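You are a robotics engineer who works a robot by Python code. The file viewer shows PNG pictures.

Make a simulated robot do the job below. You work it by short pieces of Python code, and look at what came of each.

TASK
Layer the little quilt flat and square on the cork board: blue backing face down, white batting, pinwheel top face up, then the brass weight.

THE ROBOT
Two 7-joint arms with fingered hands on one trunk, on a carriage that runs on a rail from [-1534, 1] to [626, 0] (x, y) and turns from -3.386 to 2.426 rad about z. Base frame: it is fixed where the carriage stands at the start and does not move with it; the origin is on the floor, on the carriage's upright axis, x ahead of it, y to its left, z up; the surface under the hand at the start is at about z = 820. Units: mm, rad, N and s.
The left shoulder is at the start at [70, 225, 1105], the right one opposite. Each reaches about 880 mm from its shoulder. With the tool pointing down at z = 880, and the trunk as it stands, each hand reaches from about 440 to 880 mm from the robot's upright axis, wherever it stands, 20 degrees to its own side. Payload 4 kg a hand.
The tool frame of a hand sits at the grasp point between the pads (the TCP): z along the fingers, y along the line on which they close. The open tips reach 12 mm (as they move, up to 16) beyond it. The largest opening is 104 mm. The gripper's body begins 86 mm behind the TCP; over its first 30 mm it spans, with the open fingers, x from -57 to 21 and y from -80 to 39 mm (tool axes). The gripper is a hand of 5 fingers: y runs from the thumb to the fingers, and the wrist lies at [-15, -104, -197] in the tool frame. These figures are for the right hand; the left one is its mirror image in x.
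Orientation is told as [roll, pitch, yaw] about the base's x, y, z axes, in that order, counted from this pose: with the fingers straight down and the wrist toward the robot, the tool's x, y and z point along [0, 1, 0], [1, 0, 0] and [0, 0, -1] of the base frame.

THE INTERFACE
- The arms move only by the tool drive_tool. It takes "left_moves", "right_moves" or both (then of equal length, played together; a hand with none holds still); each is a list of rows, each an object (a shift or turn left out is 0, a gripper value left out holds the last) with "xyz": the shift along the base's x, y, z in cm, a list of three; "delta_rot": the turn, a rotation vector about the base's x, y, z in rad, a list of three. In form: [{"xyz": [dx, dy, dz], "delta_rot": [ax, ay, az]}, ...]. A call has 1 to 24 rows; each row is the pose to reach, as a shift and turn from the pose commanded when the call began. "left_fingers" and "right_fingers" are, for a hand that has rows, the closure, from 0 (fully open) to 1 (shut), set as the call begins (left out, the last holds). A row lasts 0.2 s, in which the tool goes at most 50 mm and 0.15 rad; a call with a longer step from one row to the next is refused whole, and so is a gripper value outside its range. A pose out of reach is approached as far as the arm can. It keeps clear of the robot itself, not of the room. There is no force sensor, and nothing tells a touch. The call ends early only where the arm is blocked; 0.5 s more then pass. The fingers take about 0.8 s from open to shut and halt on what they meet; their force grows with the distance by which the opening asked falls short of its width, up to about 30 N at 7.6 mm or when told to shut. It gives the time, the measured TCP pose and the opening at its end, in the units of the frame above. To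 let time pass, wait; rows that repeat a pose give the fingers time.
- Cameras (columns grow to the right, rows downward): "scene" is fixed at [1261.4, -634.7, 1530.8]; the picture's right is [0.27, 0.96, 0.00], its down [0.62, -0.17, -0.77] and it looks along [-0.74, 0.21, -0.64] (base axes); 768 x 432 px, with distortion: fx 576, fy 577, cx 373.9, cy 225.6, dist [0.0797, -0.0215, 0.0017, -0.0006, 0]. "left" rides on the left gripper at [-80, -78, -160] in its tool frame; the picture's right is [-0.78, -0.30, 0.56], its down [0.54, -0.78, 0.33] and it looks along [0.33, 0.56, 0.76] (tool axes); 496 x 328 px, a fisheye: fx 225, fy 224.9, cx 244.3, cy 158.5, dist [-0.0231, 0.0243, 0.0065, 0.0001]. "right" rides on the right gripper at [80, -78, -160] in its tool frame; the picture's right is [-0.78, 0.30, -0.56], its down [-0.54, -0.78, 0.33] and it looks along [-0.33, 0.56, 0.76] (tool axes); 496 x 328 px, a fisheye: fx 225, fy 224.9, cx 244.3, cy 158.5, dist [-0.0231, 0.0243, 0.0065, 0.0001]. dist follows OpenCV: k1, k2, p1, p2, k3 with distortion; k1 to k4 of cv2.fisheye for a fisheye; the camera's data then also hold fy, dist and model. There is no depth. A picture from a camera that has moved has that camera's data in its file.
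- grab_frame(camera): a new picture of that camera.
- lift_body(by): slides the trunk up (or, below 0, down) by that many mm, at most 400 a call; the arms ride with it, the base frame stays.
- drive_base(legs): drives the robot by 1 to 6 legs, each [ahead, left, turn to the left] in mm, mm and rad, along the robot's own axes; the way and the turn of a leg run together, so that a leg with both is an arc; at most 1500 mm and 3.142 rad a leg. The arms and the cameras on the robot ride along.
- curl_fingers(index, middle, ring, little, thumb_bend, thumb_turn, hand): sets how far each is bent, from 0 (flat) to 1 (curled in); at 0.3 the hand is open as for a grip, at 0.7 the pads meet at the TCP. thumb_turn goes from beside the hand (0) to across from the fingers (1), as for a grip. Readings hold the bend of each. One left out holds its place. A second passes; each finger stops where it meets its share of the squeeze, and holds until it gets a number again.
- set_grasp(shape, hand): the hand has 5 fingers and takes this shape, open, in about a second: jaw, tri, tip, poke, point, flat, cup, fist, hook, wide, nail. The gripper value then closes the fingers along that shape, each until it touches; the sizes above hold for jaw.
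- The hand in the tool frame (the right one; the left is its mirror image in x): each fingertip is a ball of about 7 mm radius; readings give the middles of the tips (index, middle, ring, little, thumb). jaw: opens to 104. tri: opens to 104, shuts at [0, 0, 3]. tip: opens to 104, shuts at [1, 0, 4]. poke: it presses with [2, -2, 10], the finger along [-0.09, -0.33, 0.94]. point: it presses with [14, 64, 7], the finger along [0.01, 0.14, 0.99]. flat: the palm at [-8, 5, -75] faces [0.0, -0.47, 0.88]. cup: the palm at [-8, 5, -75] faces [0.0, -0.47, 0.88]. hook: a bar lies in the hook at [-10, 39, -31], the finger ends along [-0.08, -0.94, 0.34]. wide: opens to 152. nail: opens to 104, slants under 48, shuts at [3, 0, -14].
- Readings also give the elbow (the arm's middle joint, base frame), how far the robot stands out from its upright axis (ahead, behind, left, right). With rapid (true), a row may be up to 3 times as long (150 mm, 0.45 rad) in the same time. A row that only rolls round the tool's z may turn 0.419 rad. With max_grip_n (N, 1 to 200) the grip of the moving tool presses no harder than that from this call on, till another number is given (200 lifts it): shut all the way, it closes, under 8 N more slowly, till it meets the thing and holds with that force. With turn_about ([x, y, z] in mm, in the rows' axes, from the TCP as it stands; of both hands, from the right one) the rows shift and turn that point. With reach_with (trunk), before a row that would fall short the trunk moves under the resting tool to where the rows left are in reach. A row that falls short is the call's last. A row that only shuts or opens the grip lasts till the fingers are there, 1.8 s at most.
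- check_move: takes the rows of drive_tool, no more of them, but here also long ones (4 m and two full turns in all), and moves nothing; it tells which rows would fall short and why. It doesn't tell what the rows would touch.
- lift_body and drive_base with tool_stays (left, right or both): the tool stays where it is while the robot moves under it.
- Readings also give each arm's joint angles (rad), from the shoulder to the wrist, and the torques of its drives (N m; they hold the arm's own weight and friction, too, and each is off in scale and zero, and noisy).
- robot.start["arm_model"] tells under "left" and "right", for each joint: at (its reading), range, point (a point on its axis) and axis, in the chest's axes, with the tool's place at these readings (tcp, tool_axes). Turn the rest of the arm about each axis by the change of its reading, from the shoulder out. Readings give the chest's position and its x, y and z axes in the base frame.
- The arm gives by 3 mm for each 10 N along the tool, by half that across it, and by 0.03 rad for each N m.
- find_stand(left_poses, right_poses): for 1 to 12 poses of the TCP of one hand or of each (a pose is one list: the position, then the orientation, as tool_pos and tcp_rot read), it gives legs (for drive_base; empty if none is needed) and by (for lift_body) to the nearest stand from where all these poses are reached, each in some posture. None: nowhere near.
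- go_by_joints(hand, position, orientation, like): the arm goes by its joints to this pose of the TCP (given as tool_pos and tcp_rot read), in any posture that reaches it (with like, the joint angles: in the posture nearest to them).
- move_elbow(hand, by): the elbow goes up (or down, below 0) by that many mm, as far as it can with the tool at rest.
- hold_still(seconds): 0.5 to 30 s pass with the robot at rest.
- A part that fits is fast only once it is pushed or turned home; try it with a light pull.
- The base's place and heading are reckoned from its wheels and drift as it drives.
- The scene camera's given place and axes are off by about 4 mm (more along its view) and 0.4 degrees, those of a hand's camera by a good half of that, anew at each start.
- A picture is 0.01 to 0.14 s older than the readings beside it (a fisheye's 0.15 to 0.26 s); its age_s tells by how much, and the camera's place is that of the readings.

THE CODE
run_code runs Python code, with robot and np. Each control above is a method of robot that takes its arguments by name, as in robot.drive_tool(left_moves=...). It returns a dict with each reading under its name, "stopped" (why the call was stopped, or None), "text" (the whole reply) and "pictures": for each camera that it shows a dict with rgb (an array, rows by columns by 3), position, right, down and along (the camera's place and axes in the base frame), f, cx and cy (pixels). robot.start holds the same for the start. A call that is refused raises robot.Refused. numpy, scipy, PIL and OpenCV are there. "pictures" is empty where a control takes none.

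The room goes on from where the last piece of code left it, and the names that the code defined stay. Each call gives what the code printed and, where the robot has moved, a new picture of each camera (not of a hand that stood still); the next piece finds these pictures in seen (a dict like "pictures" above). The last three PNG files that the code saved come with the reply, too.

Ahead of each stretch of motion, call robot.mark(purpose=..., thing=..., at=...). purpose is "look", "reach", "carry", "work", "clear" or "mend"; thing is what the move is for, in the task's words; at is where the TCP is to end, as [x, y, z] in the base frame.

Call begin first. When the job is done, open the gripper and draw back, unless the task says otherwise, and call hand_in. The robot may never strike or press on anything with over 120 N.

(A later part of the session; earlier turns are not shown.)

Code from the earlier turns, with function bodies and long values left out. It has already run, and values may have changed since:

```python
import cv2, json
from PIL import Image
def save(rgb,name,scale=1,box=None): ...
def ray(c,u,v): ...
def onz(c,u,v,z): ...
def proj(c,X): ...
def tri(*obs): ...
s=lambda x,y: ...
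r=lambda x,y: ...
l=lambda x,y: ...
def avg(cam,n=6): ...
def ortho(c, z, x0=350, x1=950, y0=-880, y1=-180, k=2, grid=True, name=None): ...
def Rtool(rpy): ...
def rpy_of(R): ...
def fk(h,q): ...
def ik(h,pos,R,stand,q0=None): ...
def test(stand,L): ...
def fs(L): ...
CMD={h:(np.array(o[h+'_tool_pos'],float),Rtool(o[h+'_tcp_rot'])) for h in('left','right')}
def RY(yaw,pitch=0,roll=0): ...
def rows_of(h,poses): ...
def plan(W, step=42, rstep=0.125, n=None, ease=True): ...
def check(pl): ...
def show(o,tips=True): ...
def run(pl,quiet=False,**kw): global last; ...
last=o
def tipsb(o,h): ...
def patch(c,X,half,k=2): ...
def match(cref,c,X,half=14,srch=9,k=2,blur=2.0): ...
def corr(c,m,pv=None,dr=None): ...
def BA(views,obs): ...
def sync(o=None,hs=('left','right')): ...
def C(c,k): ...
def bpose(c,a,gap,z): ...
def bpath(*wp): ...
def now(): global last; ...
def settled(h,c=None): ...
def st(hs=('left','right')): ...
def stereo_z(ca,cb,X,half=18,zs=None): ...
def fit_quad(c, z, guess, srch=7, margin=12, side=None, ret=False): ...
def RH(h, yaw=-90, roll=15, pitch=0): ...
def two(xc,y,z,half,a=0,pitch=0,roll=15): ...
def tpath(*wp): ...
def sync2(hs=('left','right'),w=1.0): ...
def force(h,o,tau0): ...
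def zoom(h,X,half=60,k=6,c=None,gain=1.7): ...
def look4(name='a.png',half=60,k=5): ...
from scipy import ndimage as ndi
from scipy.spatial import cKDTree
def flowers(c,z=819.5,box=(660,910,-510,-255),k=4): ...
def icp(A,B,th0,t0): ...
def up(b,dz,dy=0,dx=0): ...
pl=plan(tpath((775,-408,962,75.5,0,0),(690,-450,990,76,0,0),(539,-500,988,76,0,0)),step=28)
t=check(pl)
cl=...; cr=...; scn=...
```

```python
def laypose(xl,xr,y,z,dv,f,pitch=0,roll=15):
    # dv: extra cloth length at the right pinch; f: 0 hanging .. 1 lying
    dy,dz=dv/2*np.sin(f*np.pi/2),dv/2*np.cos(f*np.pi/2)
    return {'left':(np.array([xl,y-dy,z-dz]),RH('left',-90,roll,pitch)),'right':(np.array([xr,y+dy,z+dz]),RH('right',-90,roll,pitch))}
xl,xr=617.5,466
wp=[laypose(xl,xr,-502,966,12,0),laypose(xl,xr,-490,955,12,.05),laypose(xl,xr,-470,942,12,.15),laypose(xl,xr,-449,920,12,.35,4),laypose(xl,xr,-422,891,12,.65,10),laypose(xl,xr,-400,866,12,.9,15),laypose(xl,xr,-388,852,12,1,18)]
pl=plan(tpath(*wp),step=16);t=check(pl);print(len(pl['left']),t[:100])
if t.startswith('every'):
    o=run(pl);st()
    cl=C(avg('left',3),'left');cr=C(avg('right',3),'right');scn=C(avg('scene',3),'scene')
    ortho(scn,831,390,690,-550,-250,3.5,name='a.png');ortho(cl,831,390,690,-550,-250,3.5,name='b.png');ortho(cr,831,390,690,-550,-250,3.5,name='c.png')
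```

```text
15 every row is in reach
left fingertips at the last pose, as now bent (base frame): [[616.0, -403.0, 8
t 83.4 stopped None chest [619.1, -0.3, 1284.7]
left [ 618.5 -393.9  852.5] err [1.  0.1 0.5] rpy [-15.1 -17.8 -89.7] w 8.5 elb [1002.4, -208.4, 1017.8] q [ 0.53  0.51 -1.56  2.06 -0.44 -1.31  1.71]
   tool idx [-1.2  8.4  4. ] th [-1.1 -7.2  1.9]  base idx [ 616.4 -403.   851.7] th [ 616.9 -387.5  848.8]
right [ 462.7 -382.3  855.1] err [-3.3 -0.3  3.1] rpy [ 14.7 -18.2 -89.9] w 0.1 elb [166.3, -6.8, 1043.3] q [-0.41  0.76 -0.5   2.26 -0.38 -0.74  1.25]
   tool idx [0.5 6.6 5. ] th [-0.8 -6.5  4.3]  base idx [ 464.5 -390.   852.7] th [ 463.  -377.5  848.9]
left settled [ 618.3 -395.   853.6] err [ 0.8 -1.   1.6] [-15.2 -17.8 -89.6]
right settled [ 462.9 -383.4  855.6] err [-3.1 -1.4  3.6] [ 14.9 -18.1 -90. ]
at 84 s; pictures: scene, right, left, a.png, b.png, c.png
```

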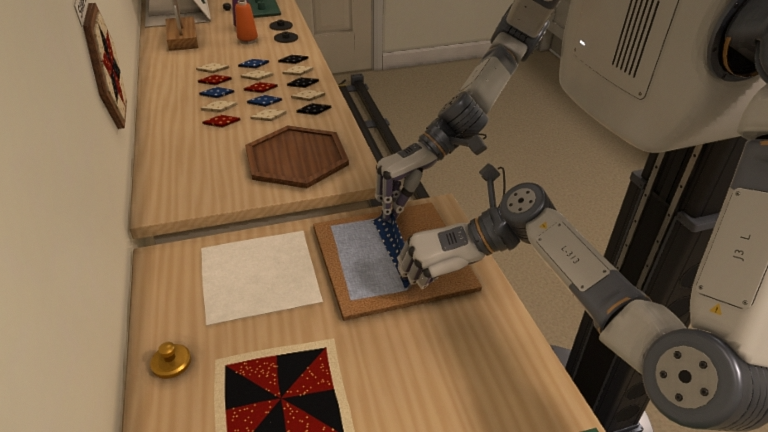

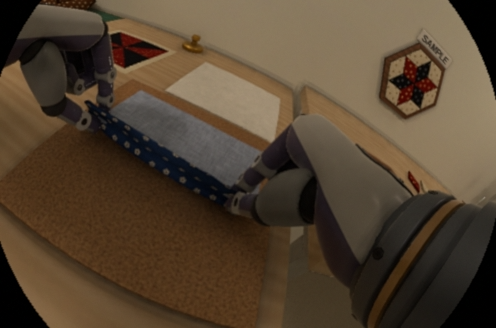

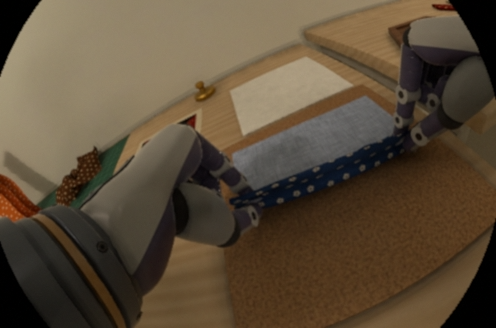

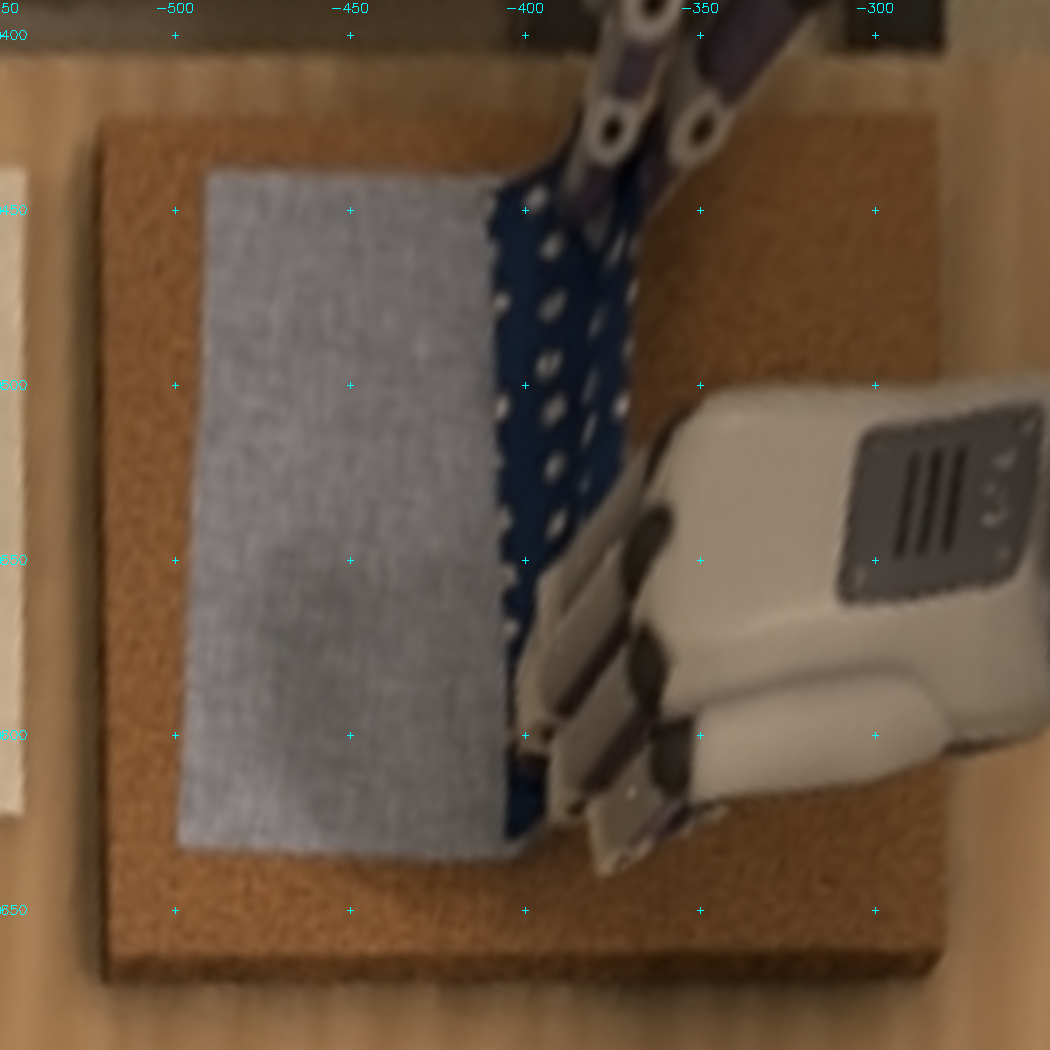

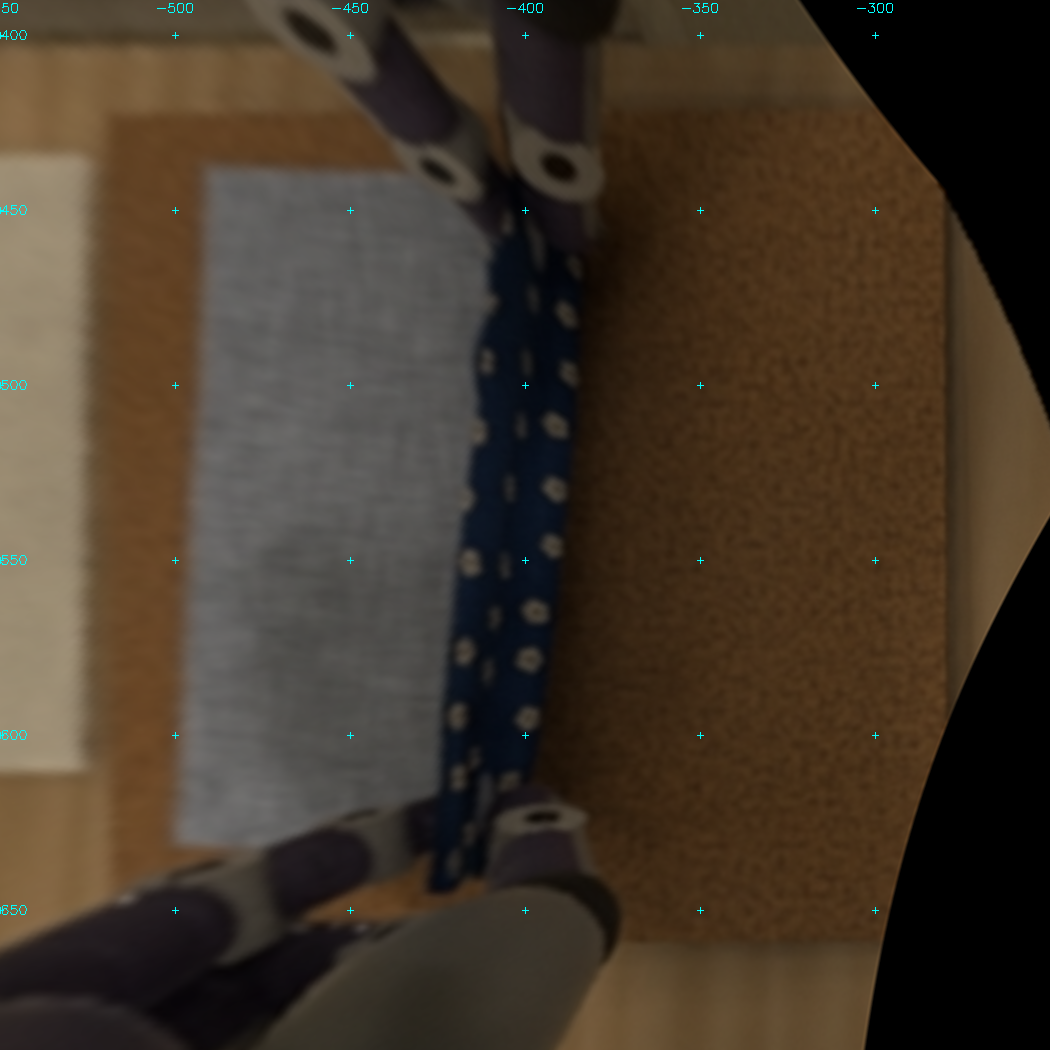

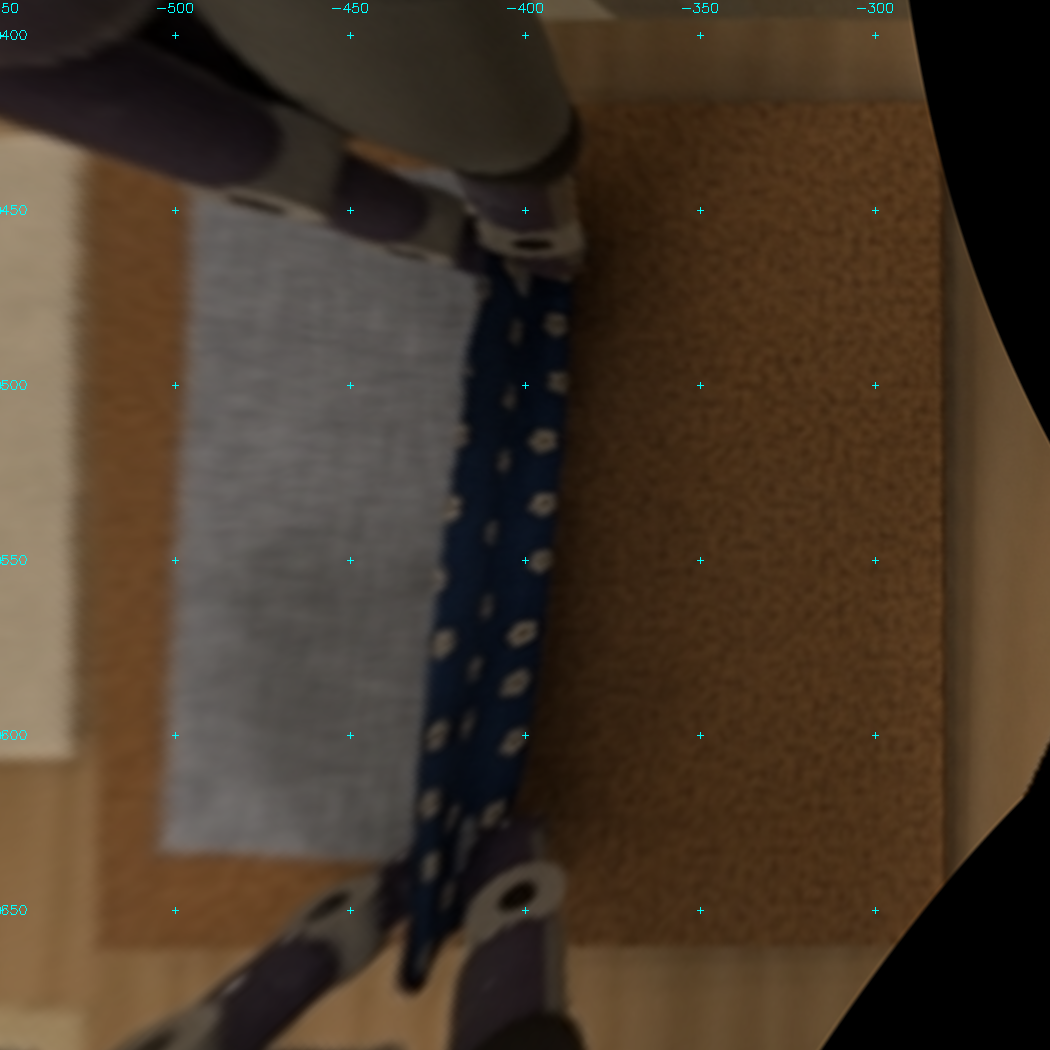

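```python
c1={'left':(CMD['left'][0]+[1,8,-1],CMD['left'][1]),'right':(CMD['right'][0]+[1.5,-2,-2],CMD['right'][1])}
o=run(plan(tpath(c1),n=2),quiet=True)
scn=C(avg('scene',2),'scene');ortho(scn,831,390,690,-550,-250,3.5,name='b.png')
robot.mark(purpose='clear',thing='blue backing',at=[618,-380,860])
o=run(tpath(c1,c1,up(c1,4,3),up(c1,8,6)),left_fingers=.3,right_fingers=.3)
cl=C(avg('left',3),'left');cr=C(avg('right',3),'right');scn=C(avg('scene',3),'scene')
ortho(scn,831,390,690,-550,-250,3.5,name='a.png');ortho(cl,831,390,690,-550,-250,3.5,name='c.png')
```

```text
t 87.1 stopped None chest [619.2, -0.5, 1284.9]
left [ 618.8 -380.2  858.8] err [ 0.3 -0.2 -0.2] rpy [-15.1 -17.6 -89.7] w 73.5 elb [1004.6, -205.6, 1021.7] q [ 0.52  0.52 -1.58  2.1  -0.45 -1.34  1.71]
   tool idx [ 0.1 42.9  3.7] th [  0.  -50.6   2.5]  base idx [ 618.1 -422.2  868.3] th [ 617.9 -332.7  841.2]
right [ 463.1 -377.4  860.9] err [-4.4  0.6  2.9] rpy [ 15.4 -17.8 -90. ] w 73.8 elb [166.0, -1.9, 1049.4] q [-0.42  0.76 -0.5   2.28 -0.38 -0.74  1.25]
   tool idx [-0.4 43.4  4.2] th [ -0.2 -47.2   1.1]  base idx [ 463.9 -420.   870.2] th [ 463.2 -332.8  845.4]
at 87 s; pictures: scene, right, left, b.png, a.png, c.png
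```

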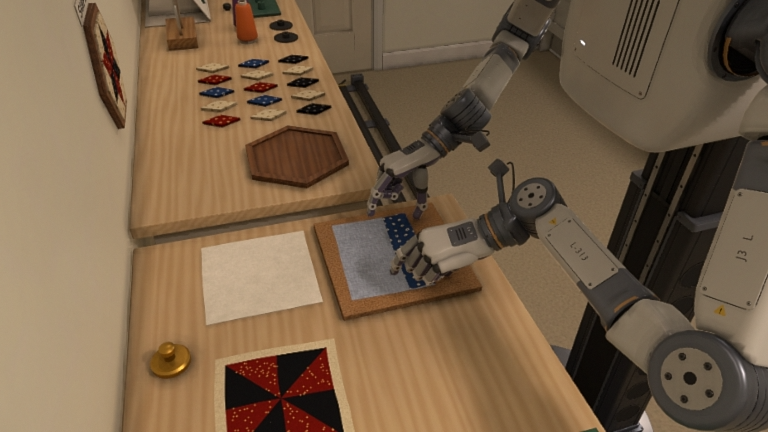

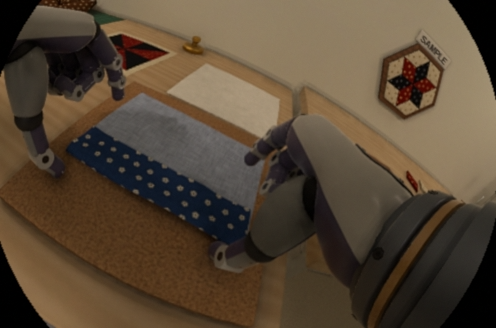

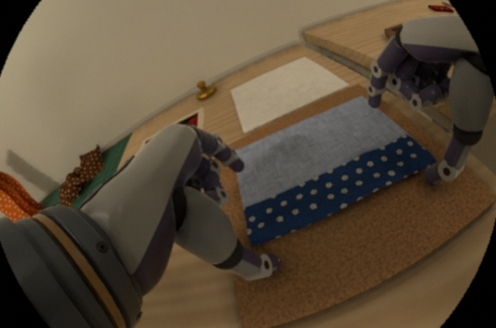

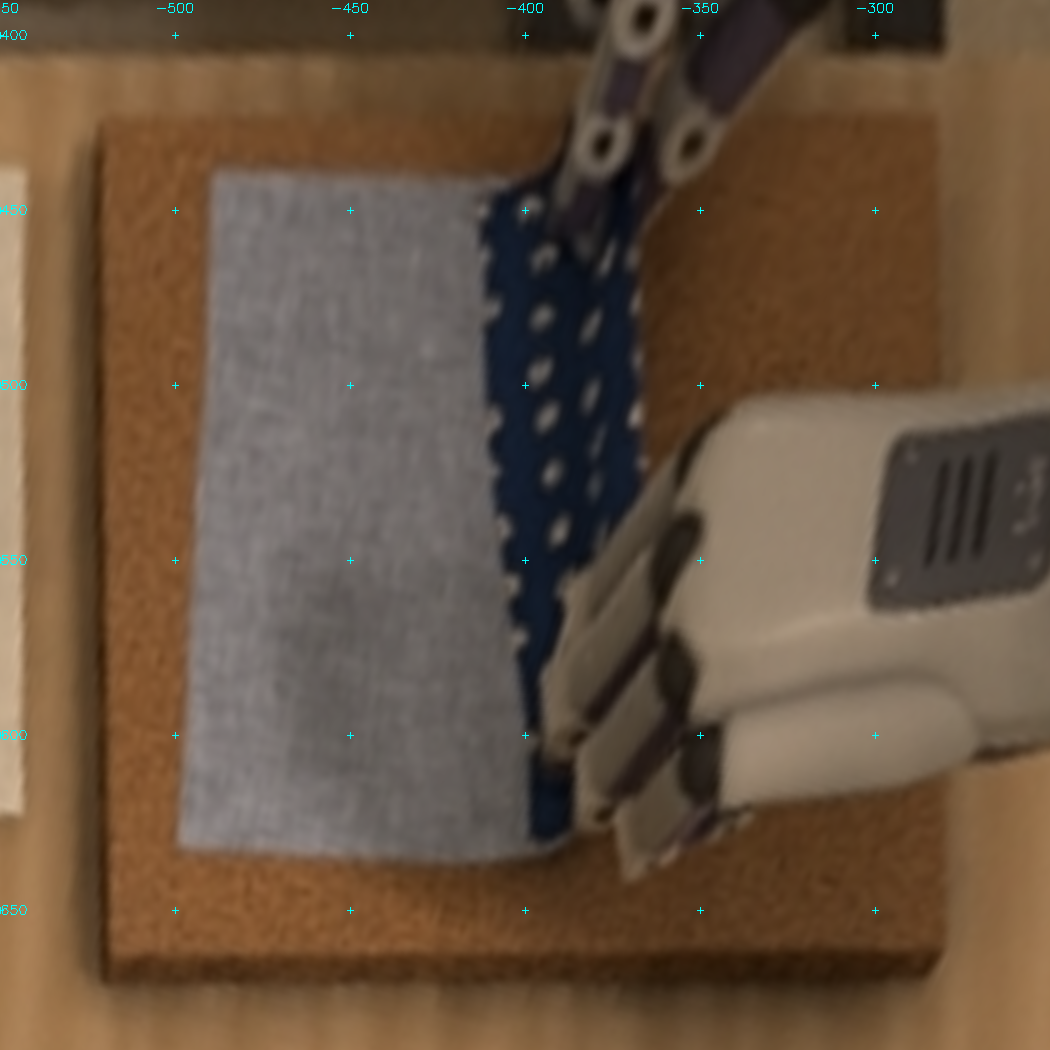

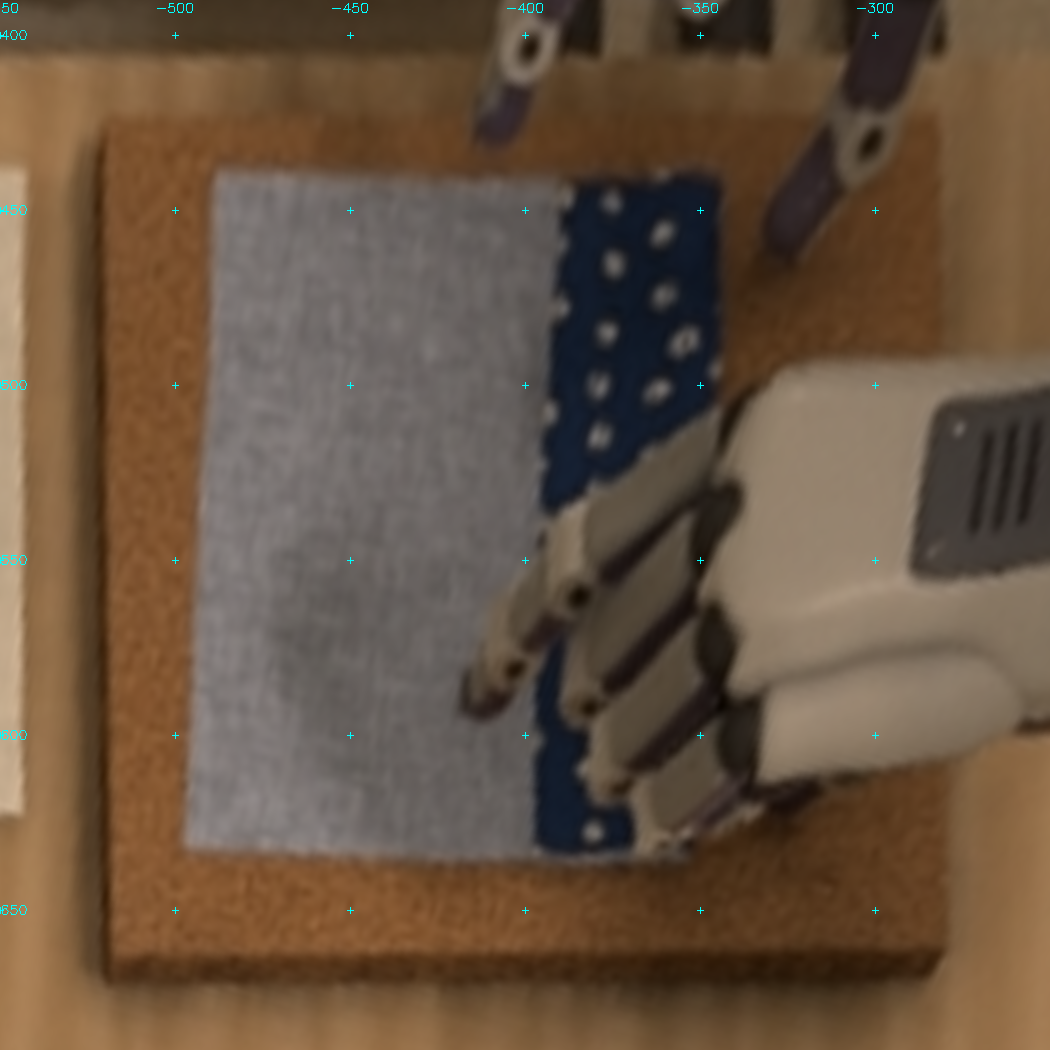

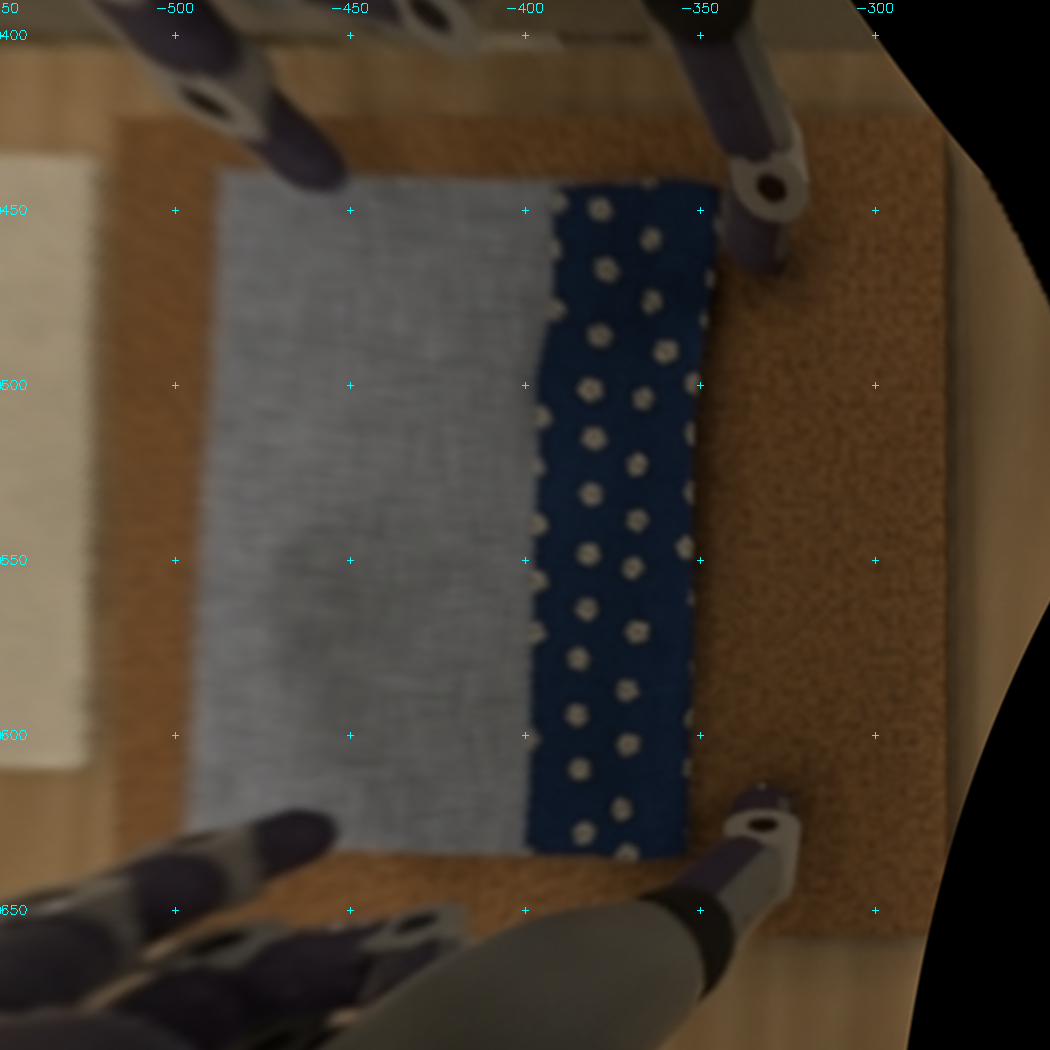

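```python
def blobs(c,z,box,k=4,thr=3):
    im=ortho(c,z,*box,k,grid=False).astype(np.float32);r_=im[...,0];b_=im[...,2]
    dark=((b_-r_)>8)&(r_<35);bl=cv2.GaussianBlur(dark.astype(np.float32),(0,0),4*k)
    g=cv2.GaussianBlur(r_,(0,0),1.6*k)-cv2.GaussianBlur(r_,(0,0),4*k)
    mx=(g==ndi.maximum_filter(g,size=6*k))&(g>thr)&(bl>.45);out=[]
    for i,j in zip(*np.nonzero(mx)):
        if 1<i<g.shape[0]-2 and 1<j<g.shape[1]-2:
            di=.5*(g[i-1,j]-g[i+1,j])/(g[i-1,j]-2*g[i,j]+g[i+1,j]);dj=.5*(g[i,j-1]-g[i,j+1])/(g[i,j-1]-2*g[i,j]+g[i,j+1])
            out.append([box[0]+(i+di+.5)/k,box[2]+(j+dj+.5)/k])
    return np.array(out)
bx=(430,650,-410,-335);FL=blobs(cl,835,bx);FR=blobs(cr,835,bx)
d,j=cKDTree(FR).query(FL);P3=np.array([tri((cl,*proj(cl,[*a,835])[0]),(cr,*proj(cr,[*FR[b],835])[0]))[0] for a,b,dd in zip(FL,j,d) if dd<7]);print(P3[np.argsort(P3[:,1])])
print('board',[ (lambda t:None if t is None else t[0][2])(stereo_z(cl,cr,[x,y,829],half=14)) for x,y in((540,-320),(510,-320),(570,-320))])
print('cloth',[ (lambda t:None if t is None else t[0][2])(stereo_z(cl,cr,[x,y,831],half=16)) for x,y in((540,-420),(510,-440),(570,-420),(540,-450))])
save((cl['rgb'][120:260,220:460]*1.7).clip(0,255),'b.png',6);save((cr['rgb'][110:260,40:280]*1.7).clip(0,255),'c.png',6);save(scn['rgb'][195:320,310:490],'a.png',8)
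```

```text
[[ 578.2 -381.6  836.8]
 [ 593.8 -381.4  837.6]
 [ 502.3 -380.6  833.8]
 [ 608.8 -380.2  838.2]
 [ 564.6 -380.1  835.8]
 [ 531.9 -380.1  834. ]
 [ 548.9 -380.   835. ]
 [ 515.9 -379.7  833.5]
 [ 486.4 -378.8  832.6]
 [ 450.6 -378.7  832.6]
 [ 625.5 -377.8  839.6]
 [ 467.6 -376.9  832.6]
 [ 619.  -366.3  841.3]
 [ 524.1 -366.1  835.6]
 [ 586.9 -365.2  840.6]
 [ 553.4 -365.1  838.6]
 [ 505.3 -364.8  834.8]
 [ 540.  -364.8  837.4]
 [ 601.4 -364.7  841.2]
 [ 459.1 -364.   832.7]
 [ 570.9 -363.   840. ]
 [ 477.7 -362.8  834.2]
 [ 492.6 -358.   835.7]]
board [np.float64(831.7), np.float64(829.9), np.float64(833.6)]
cloth [np.float64(833.7), np.float64(832.8), np.float64(834.9), np.float64(834.1)]
at 87 s; pictures: b.png, c.png, a.png
```

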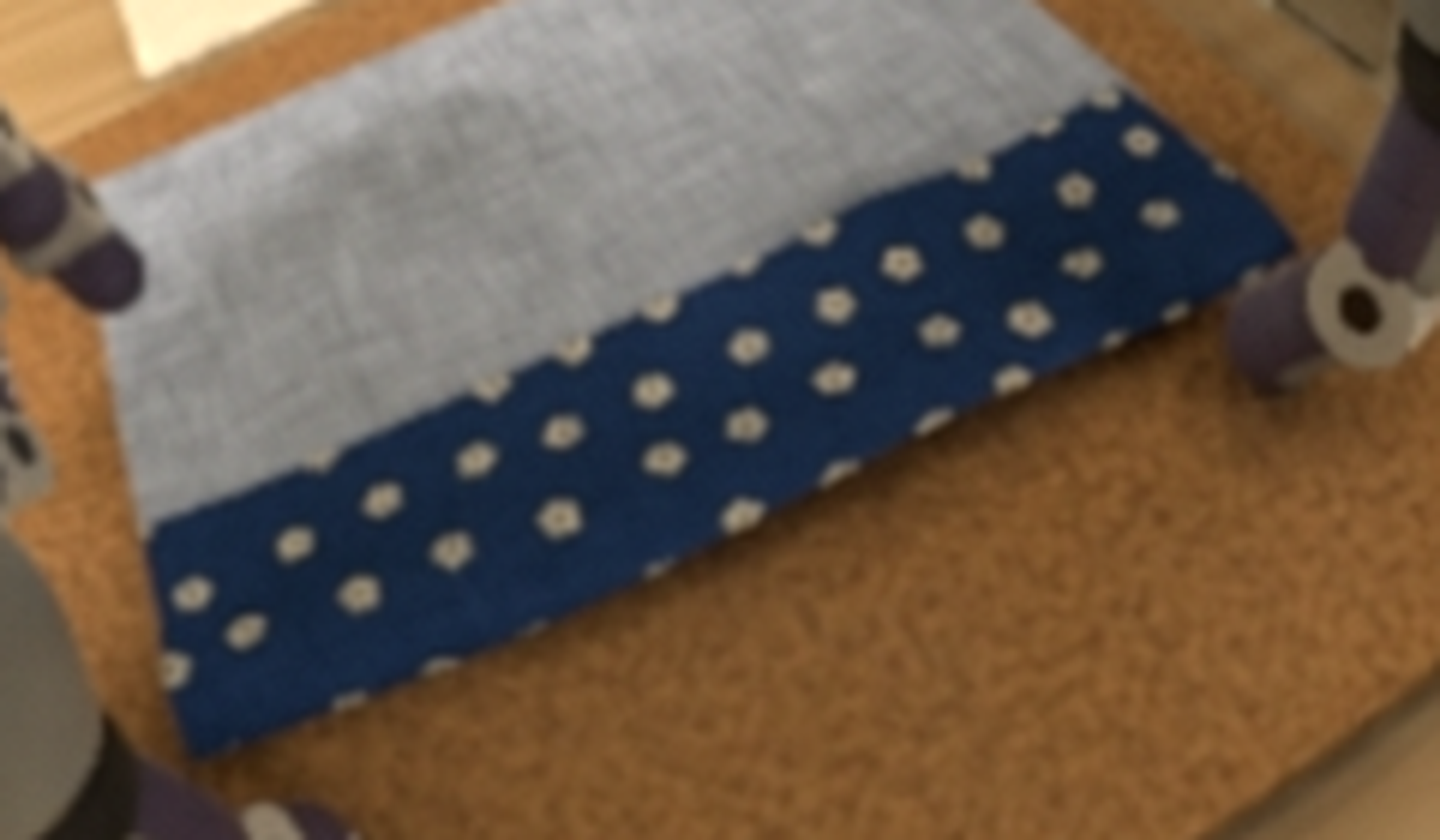

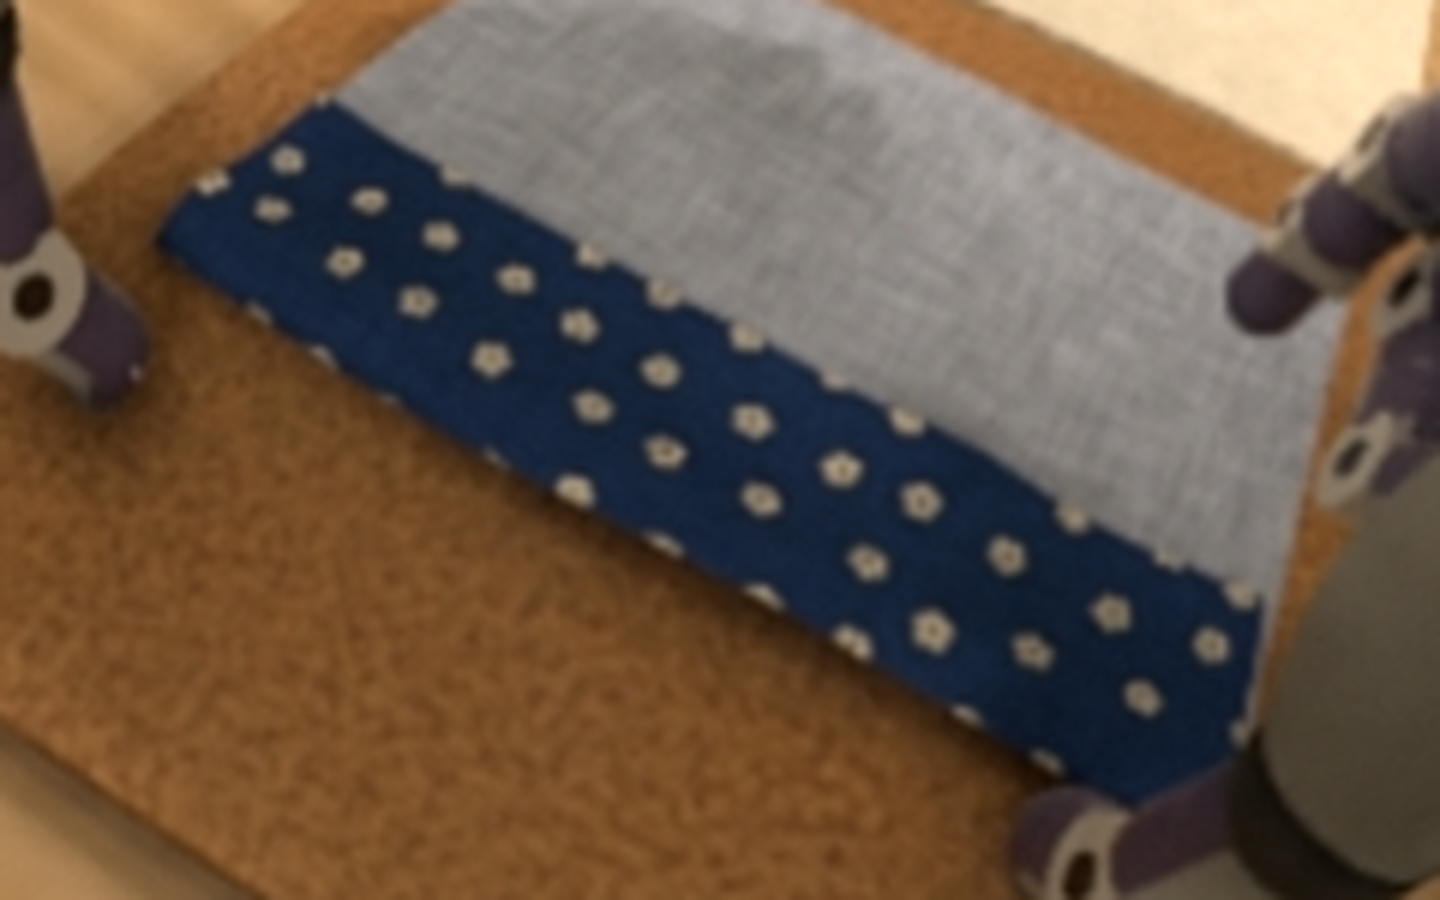

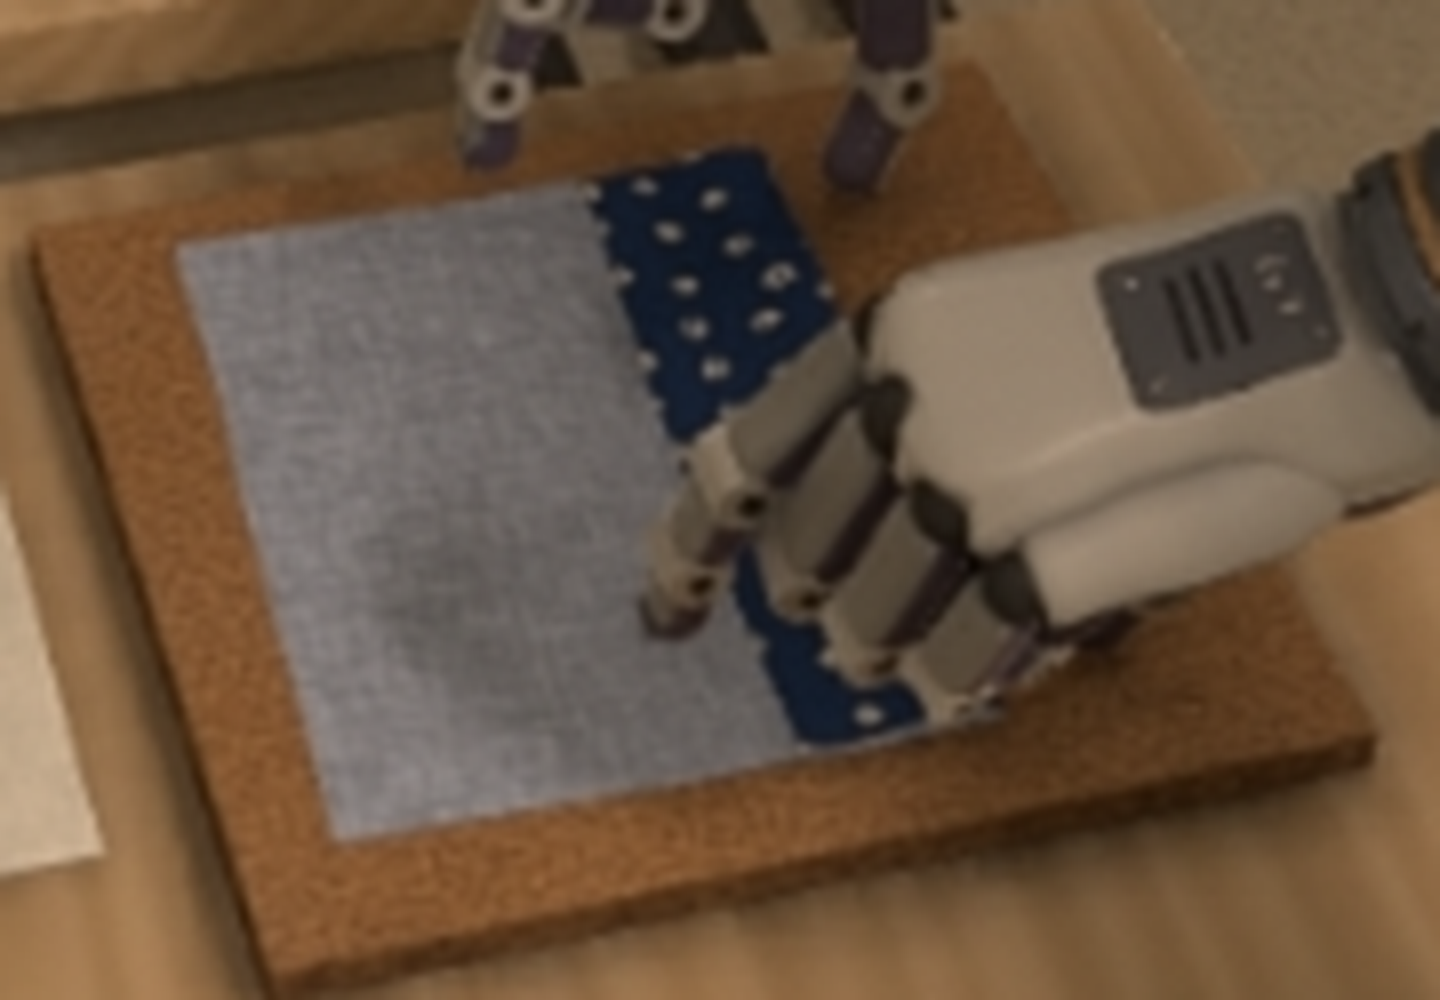

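```python
cl=C(avg('left',8),'left');cr=C(avg('right',8),'right');st()
pts=[]
for x in(480,510,540,570,600):
    for y in(-325,-305,-420,-450,-470):
        t=stereo_z(cl,cr,[x,y,831],half=14)
        if t is not None:pts.append(t[0])
pts=np.array(pts);print(pts)
FL=blobs(cl,835,bx);FR=blobs(cr,835,bx)
d,j=cKDTree(FR).query(FL);P3=np.array([tri((cl,*proj(cl,[*a,835])[0]),(cr,*proj(cr,[*FR[b],835])[0]))[0] for a,b,dd in zip(FL,j,d) if dd<7]);print(P3[np.argsort(P3[:,0])])
```

```text
left settled [ 619.  -382.4  858.3] err [ 0.5 -2.4 -0.7] [-15.  -17.7 -89.8]
right settled [ 463.8 -377.7  861. ] err [-3.7  0.3  3. ] [ 15.4 -17.8 -90. ]
[[ 479.5 -325.9  830.4]
 [ 477.9 -306.3  827.7]
 [ 479.9 -420.8  831.9]
 [ 480.4 -450.   832.8]
 [ 480.7 -469.3  833.3]
 [ 509.5 -326.   830. ]
 [ 509.3 -305.7  829.6]
 [ 510.1 -420.5  832.3]
 [ 510.4 -449.5  833.2]
 [ 510.5 -469.1  833.4]
 [ 540.1 -325.1  831.9]
 [ 540.1 -305.1  831.5]
 [ 540.4 -419.1  833.7]
 [ 540.5 -448.2  834.2]
 [ 540.5 -468.1  834.1]
 [ 570.2 -324.4  833.7]
 [ 570.2 -304.5  833.4]
 [ 570.1 -418.   834.8]
 [ 570.1 -447.7  834.9]
 [ 570.2 -465.9  836.2]
 [ 599.5 -323.4  835.7]
 [ 599.5 -303.7  835.7]
 [ 599.5 -417.1  835.7]
 [ 599.5 -446.5  836.2]
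 [ 599.6 -467.2  835.1]]
[[ 450.5 -378.7  832.6]
 [ 459.1 -363.9  832.8]
 [ 467.6 -376.9  832.6]
 [ 477.7 -362.8  834.2]
 [ 486.5 -378.8  832.7]
 [ 492.6 -358.   835.7]
 [ 502.3 -380.7  833.8]
 [ 505.3 -364.8  834.8]
 [ 515.9 -379.7  833.5]
 [ 524.1 -366.1  835.6]
 [ 531.9 -380.1  834.1]
 [ 540.  -364.8  837.3]
 [ 548.9 -380.   835. ]
 [ 553.4 -365.1  838.6]
 [ 564.6 -380.1  835.7]
 [ 570.9 -363.   840. ]
 [ 578.2 -381.6  836.7]
 [ 586.9 -365.2  840.7]
 [ 593.8 -381.4  837.5]
 [ 601.4 -364.7  841.2]
 [ 608.8 -380.2  838.1]
 [ 619.  -366.3  841.3]
 [ 625.5 -377.8  839.6]]
at 87 s; pictures: none, as the robot has not moved
```

```python
robot.mark(purpose='mend',thing='blue backing',at=[610,-467,840])
CMD['right']=(CMD['right'][0]+[-2.5,0,2],CMD['right'][1])
pl=plan(tpath((540,-395,874,76,-.5,13),(537.3,-455,862,73.5,-2.7,0),(537.3,-463,851,73.5,-2.7,-2.2)),step=22,rstep=.08)
o=run(pl,left_fingers=.56,right_fingers=.56);st()
tl=np.array(o['left_joint torques']);tr=np.array(o['right_joint torques'])
cl=C(avg('left',4),'left');cr=C(avg('right',4),'right')
def ortho_tips(c,z,box,k,name):
    im=ortho(c,z,*box,k);im=np.ascontiguousarray((im*1.5).clip(0,255).astype(np.uint8))
    for h in('left','right'):
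        p,R=settled(h)
        for t in (p+np.array(last[h+'_fingertips'])@R.T)[[0,4]]:
            cv2.drawMarker(im,(int((t[1]-box[2])*k),int((t[0]-box[0])*k)),(255,0,0),1,12,2)
    Image.fromarray(im).save(name)
ortho_tips(cl,831,(410,670,-530,-380),4.5,'a.png');ortho_tips(cr,831,(410,670,-530,-380),4.5,'b.png')
```

```text
t 88.9 stopped None chest [619.0, -0.5, 1284.7]
left [ 610.4 -466.2  850.9] err [-0.3  0.3 -0.1] rpy [-15.2   2.2 -92.6] w 45.7 elb [986.9, -270.6, 1056.3] q [ 0.74  0.44 -1.39  1.85  0.27 -1.18  1.45]
   tool idx [-0.6 29.9  4. ] th [ -0.1 -30.    3. ]  base idx [ 607.4 -495.8  846.1] th [ 610.9 -436.1  849.2]
right [ 463.  -459.3  850.8] err [-0.9  0.2 -0.2] rpy [ 15.    2.2 -92.8] w 46.4 elb [175.8, -133.2, 1030.9] q [ 0.1   0.75 -0.61  2.08  0.31 -1.09  1.03]
   tool idx [ 0.5 30.1  3.8] th [ -0.4 -31.1   2.9]  base idx [ 463.  -489.3  846.1] th [ 464.9 -428.2  849.1]
left settled [ 610.7 -467.7  853. ] err [-0.  -1.2  2. ] [-15.2   2.2 -92.5]
right settled [ 463.8 -460.8  851.3] err [-0.1 -1.2  0.3] [ 15.1   2.2 -92.8]
at 89 s; pictures: scene, right, left, a.png, b.png
```

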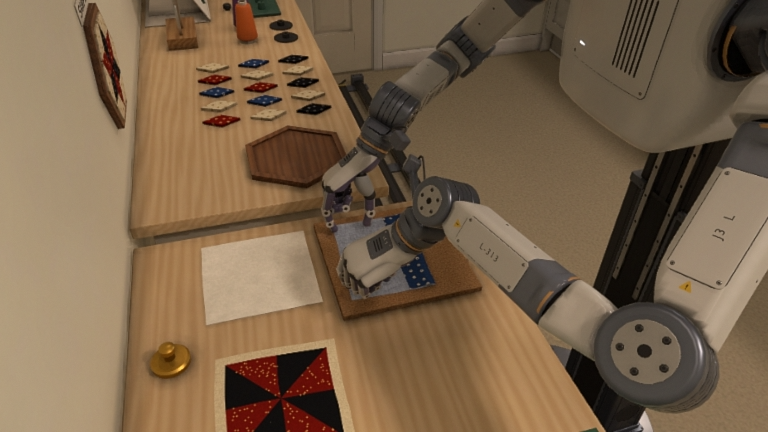

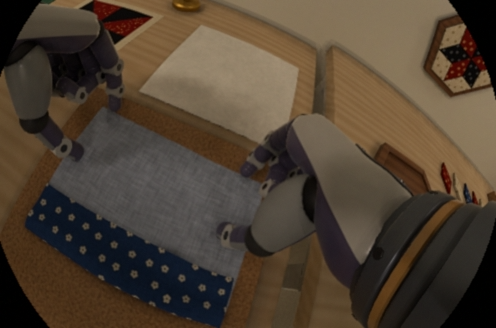

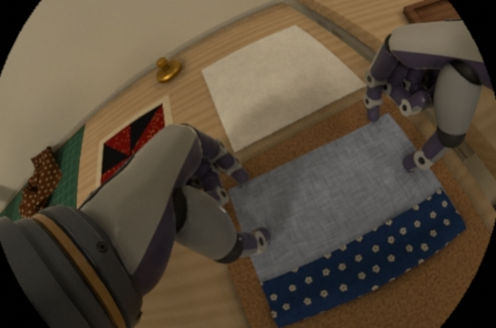

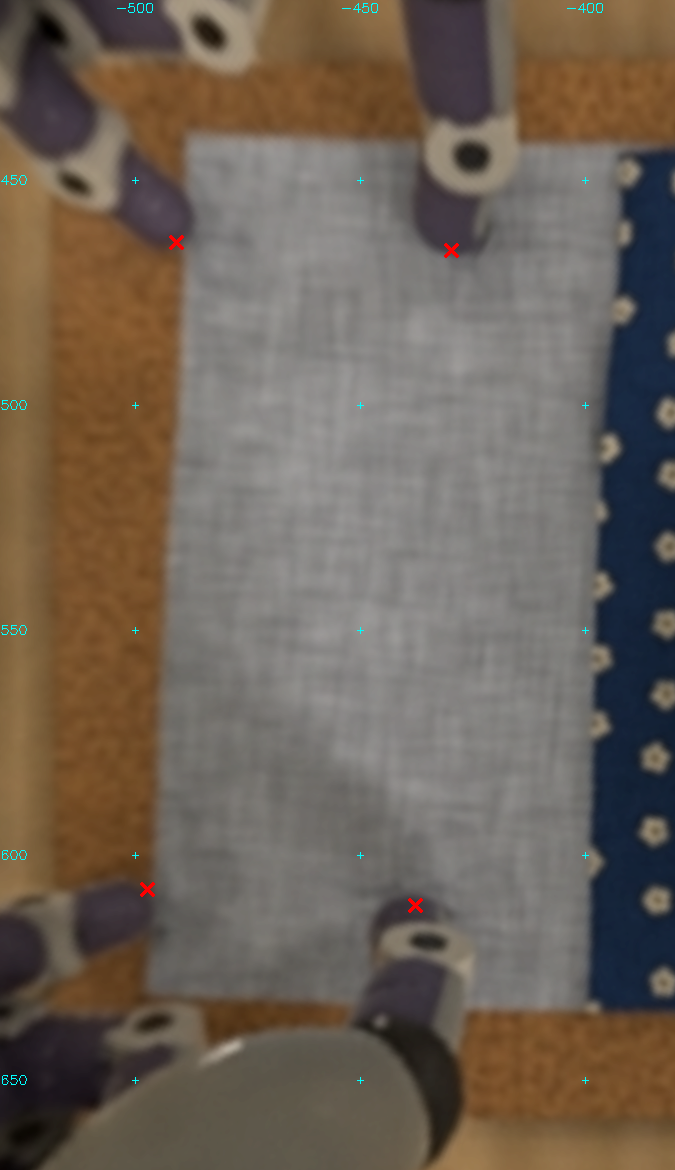

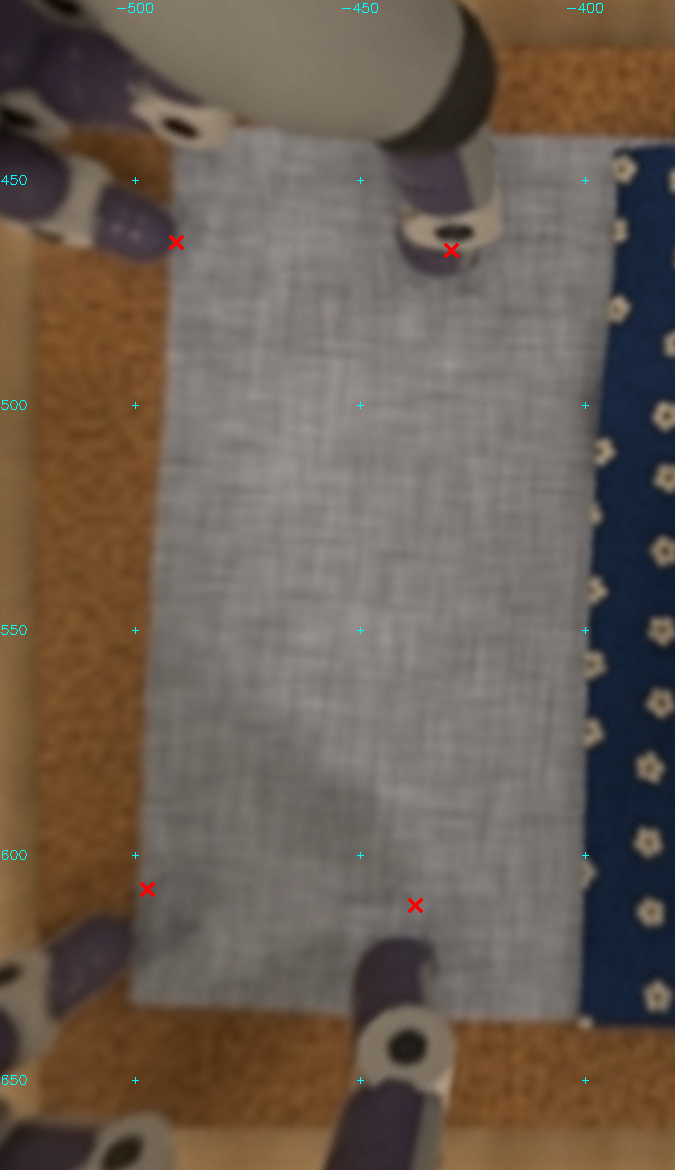

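```python
d0={h:CMD[h] for h in CMD};d0['left']=(d0['left'][0]+[0,1,0],d0['left'][1])
o=run(tpath(up(d0,-8),up(d0,-13),up(d0,-15)));print(force('left',last,tl),force('right',last,tr))
d1=up(d0,-15)
o=run(tpath(d1,d1),left_fingers=.82,right_fingers=.82,max_grip_n=15);print(force('left',last,tl),force('right',last,tr))
cl,cr=look4('c.png',half=60,k=5)
```

```text
t 89.9 stopped None chest [619.1, 2.6, 1284.5]
left [ 610.5 -467.   844.5] err [-0.2 -1.5  8.5] rpy [-15.2   1.1 -92.5] w 46.5 elb [982.1, -269.6, 1053.4] q [ 0.74  0.44 -1.41  1.83  0.24 -1.15  1.47]
   tool idx [-0.6 29.9  4. ] th [ -0.1 -30.    3. ]  base idx [ 607.6 -496.7  840.2] th [ 610.9 -436.9  842.2]
right [ 463.7 -461.8  843.5] err [-0.2 -2.3  7.5] rpy [ 15.2   1.  -92.8] w 45.4 elb [181.1, -130.6, 1028.7] q [ 0.09  0.74 -0.61  2.05  0.28 -1.05  1.03]
   tool idx [ 0.1 27.7  4.2] th [ -0.4 -31.1   2.9]  base idx [ 463.5 -489.4  839. ] th [ 465.6 -430.7  841.2]
(array([ 0.6, -2.5, 11.7]), array([ 0.2,  0.3,  0.2, -0.2,  0.2,  0. ,  0.1])) (array([-2.5, -0.6, 15.6]), array([ 0.7,  0.9,  0.1, -0.3,  0.2,  0. ,  0.1]))
t 91.9 stopped None chest [619.6, 2.4, 1285.2]
left [ 611.6 -465.6  840.6] err [ 0.9 -0.1  4.6] rpy [-15.4   1.9 -92.6] w 13.1 elb [979.6, -267.0, 1054.9] q [ 0.74  0.44 -1.41  1.83  0.25 -1.15  1.46]
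   tool idx [-2.2  6.8  1.5] th [-0.7 -8.2  0.7]  base idx [ 608.8 -472.2  839.5] th [ 611.1 -457.4  840.4]
right [ 464.7 -459.   841.1] err [0.8 0.5 5.1] rpy [ 15.5   1.9 -92.6] w 13.5 elb [178.3, -128.3, 1026.2] q [ 0.09  0.74 -0.62  2.04  0.3  -1.06  1.03]
   tool idx [2.1 7.3 1.9] th [ 0.8 -9.2  0.8]  base idx [ 466.9 -466.4  839.6] th [ 466.1 -449.8  840.8]
(array([-0. , -1.3,  7.7]), array([ 0.7,  0.3,  0. , -0.2,  0.2,  0.1, -0.1])) (array([-0.5,  0.2, 11.8]), array([ 1. ,  1.2, -0.2, -0.3,  0.2,  0.1, -0. ]))
at 92 s; pictures: scene, right, left, c.png
```

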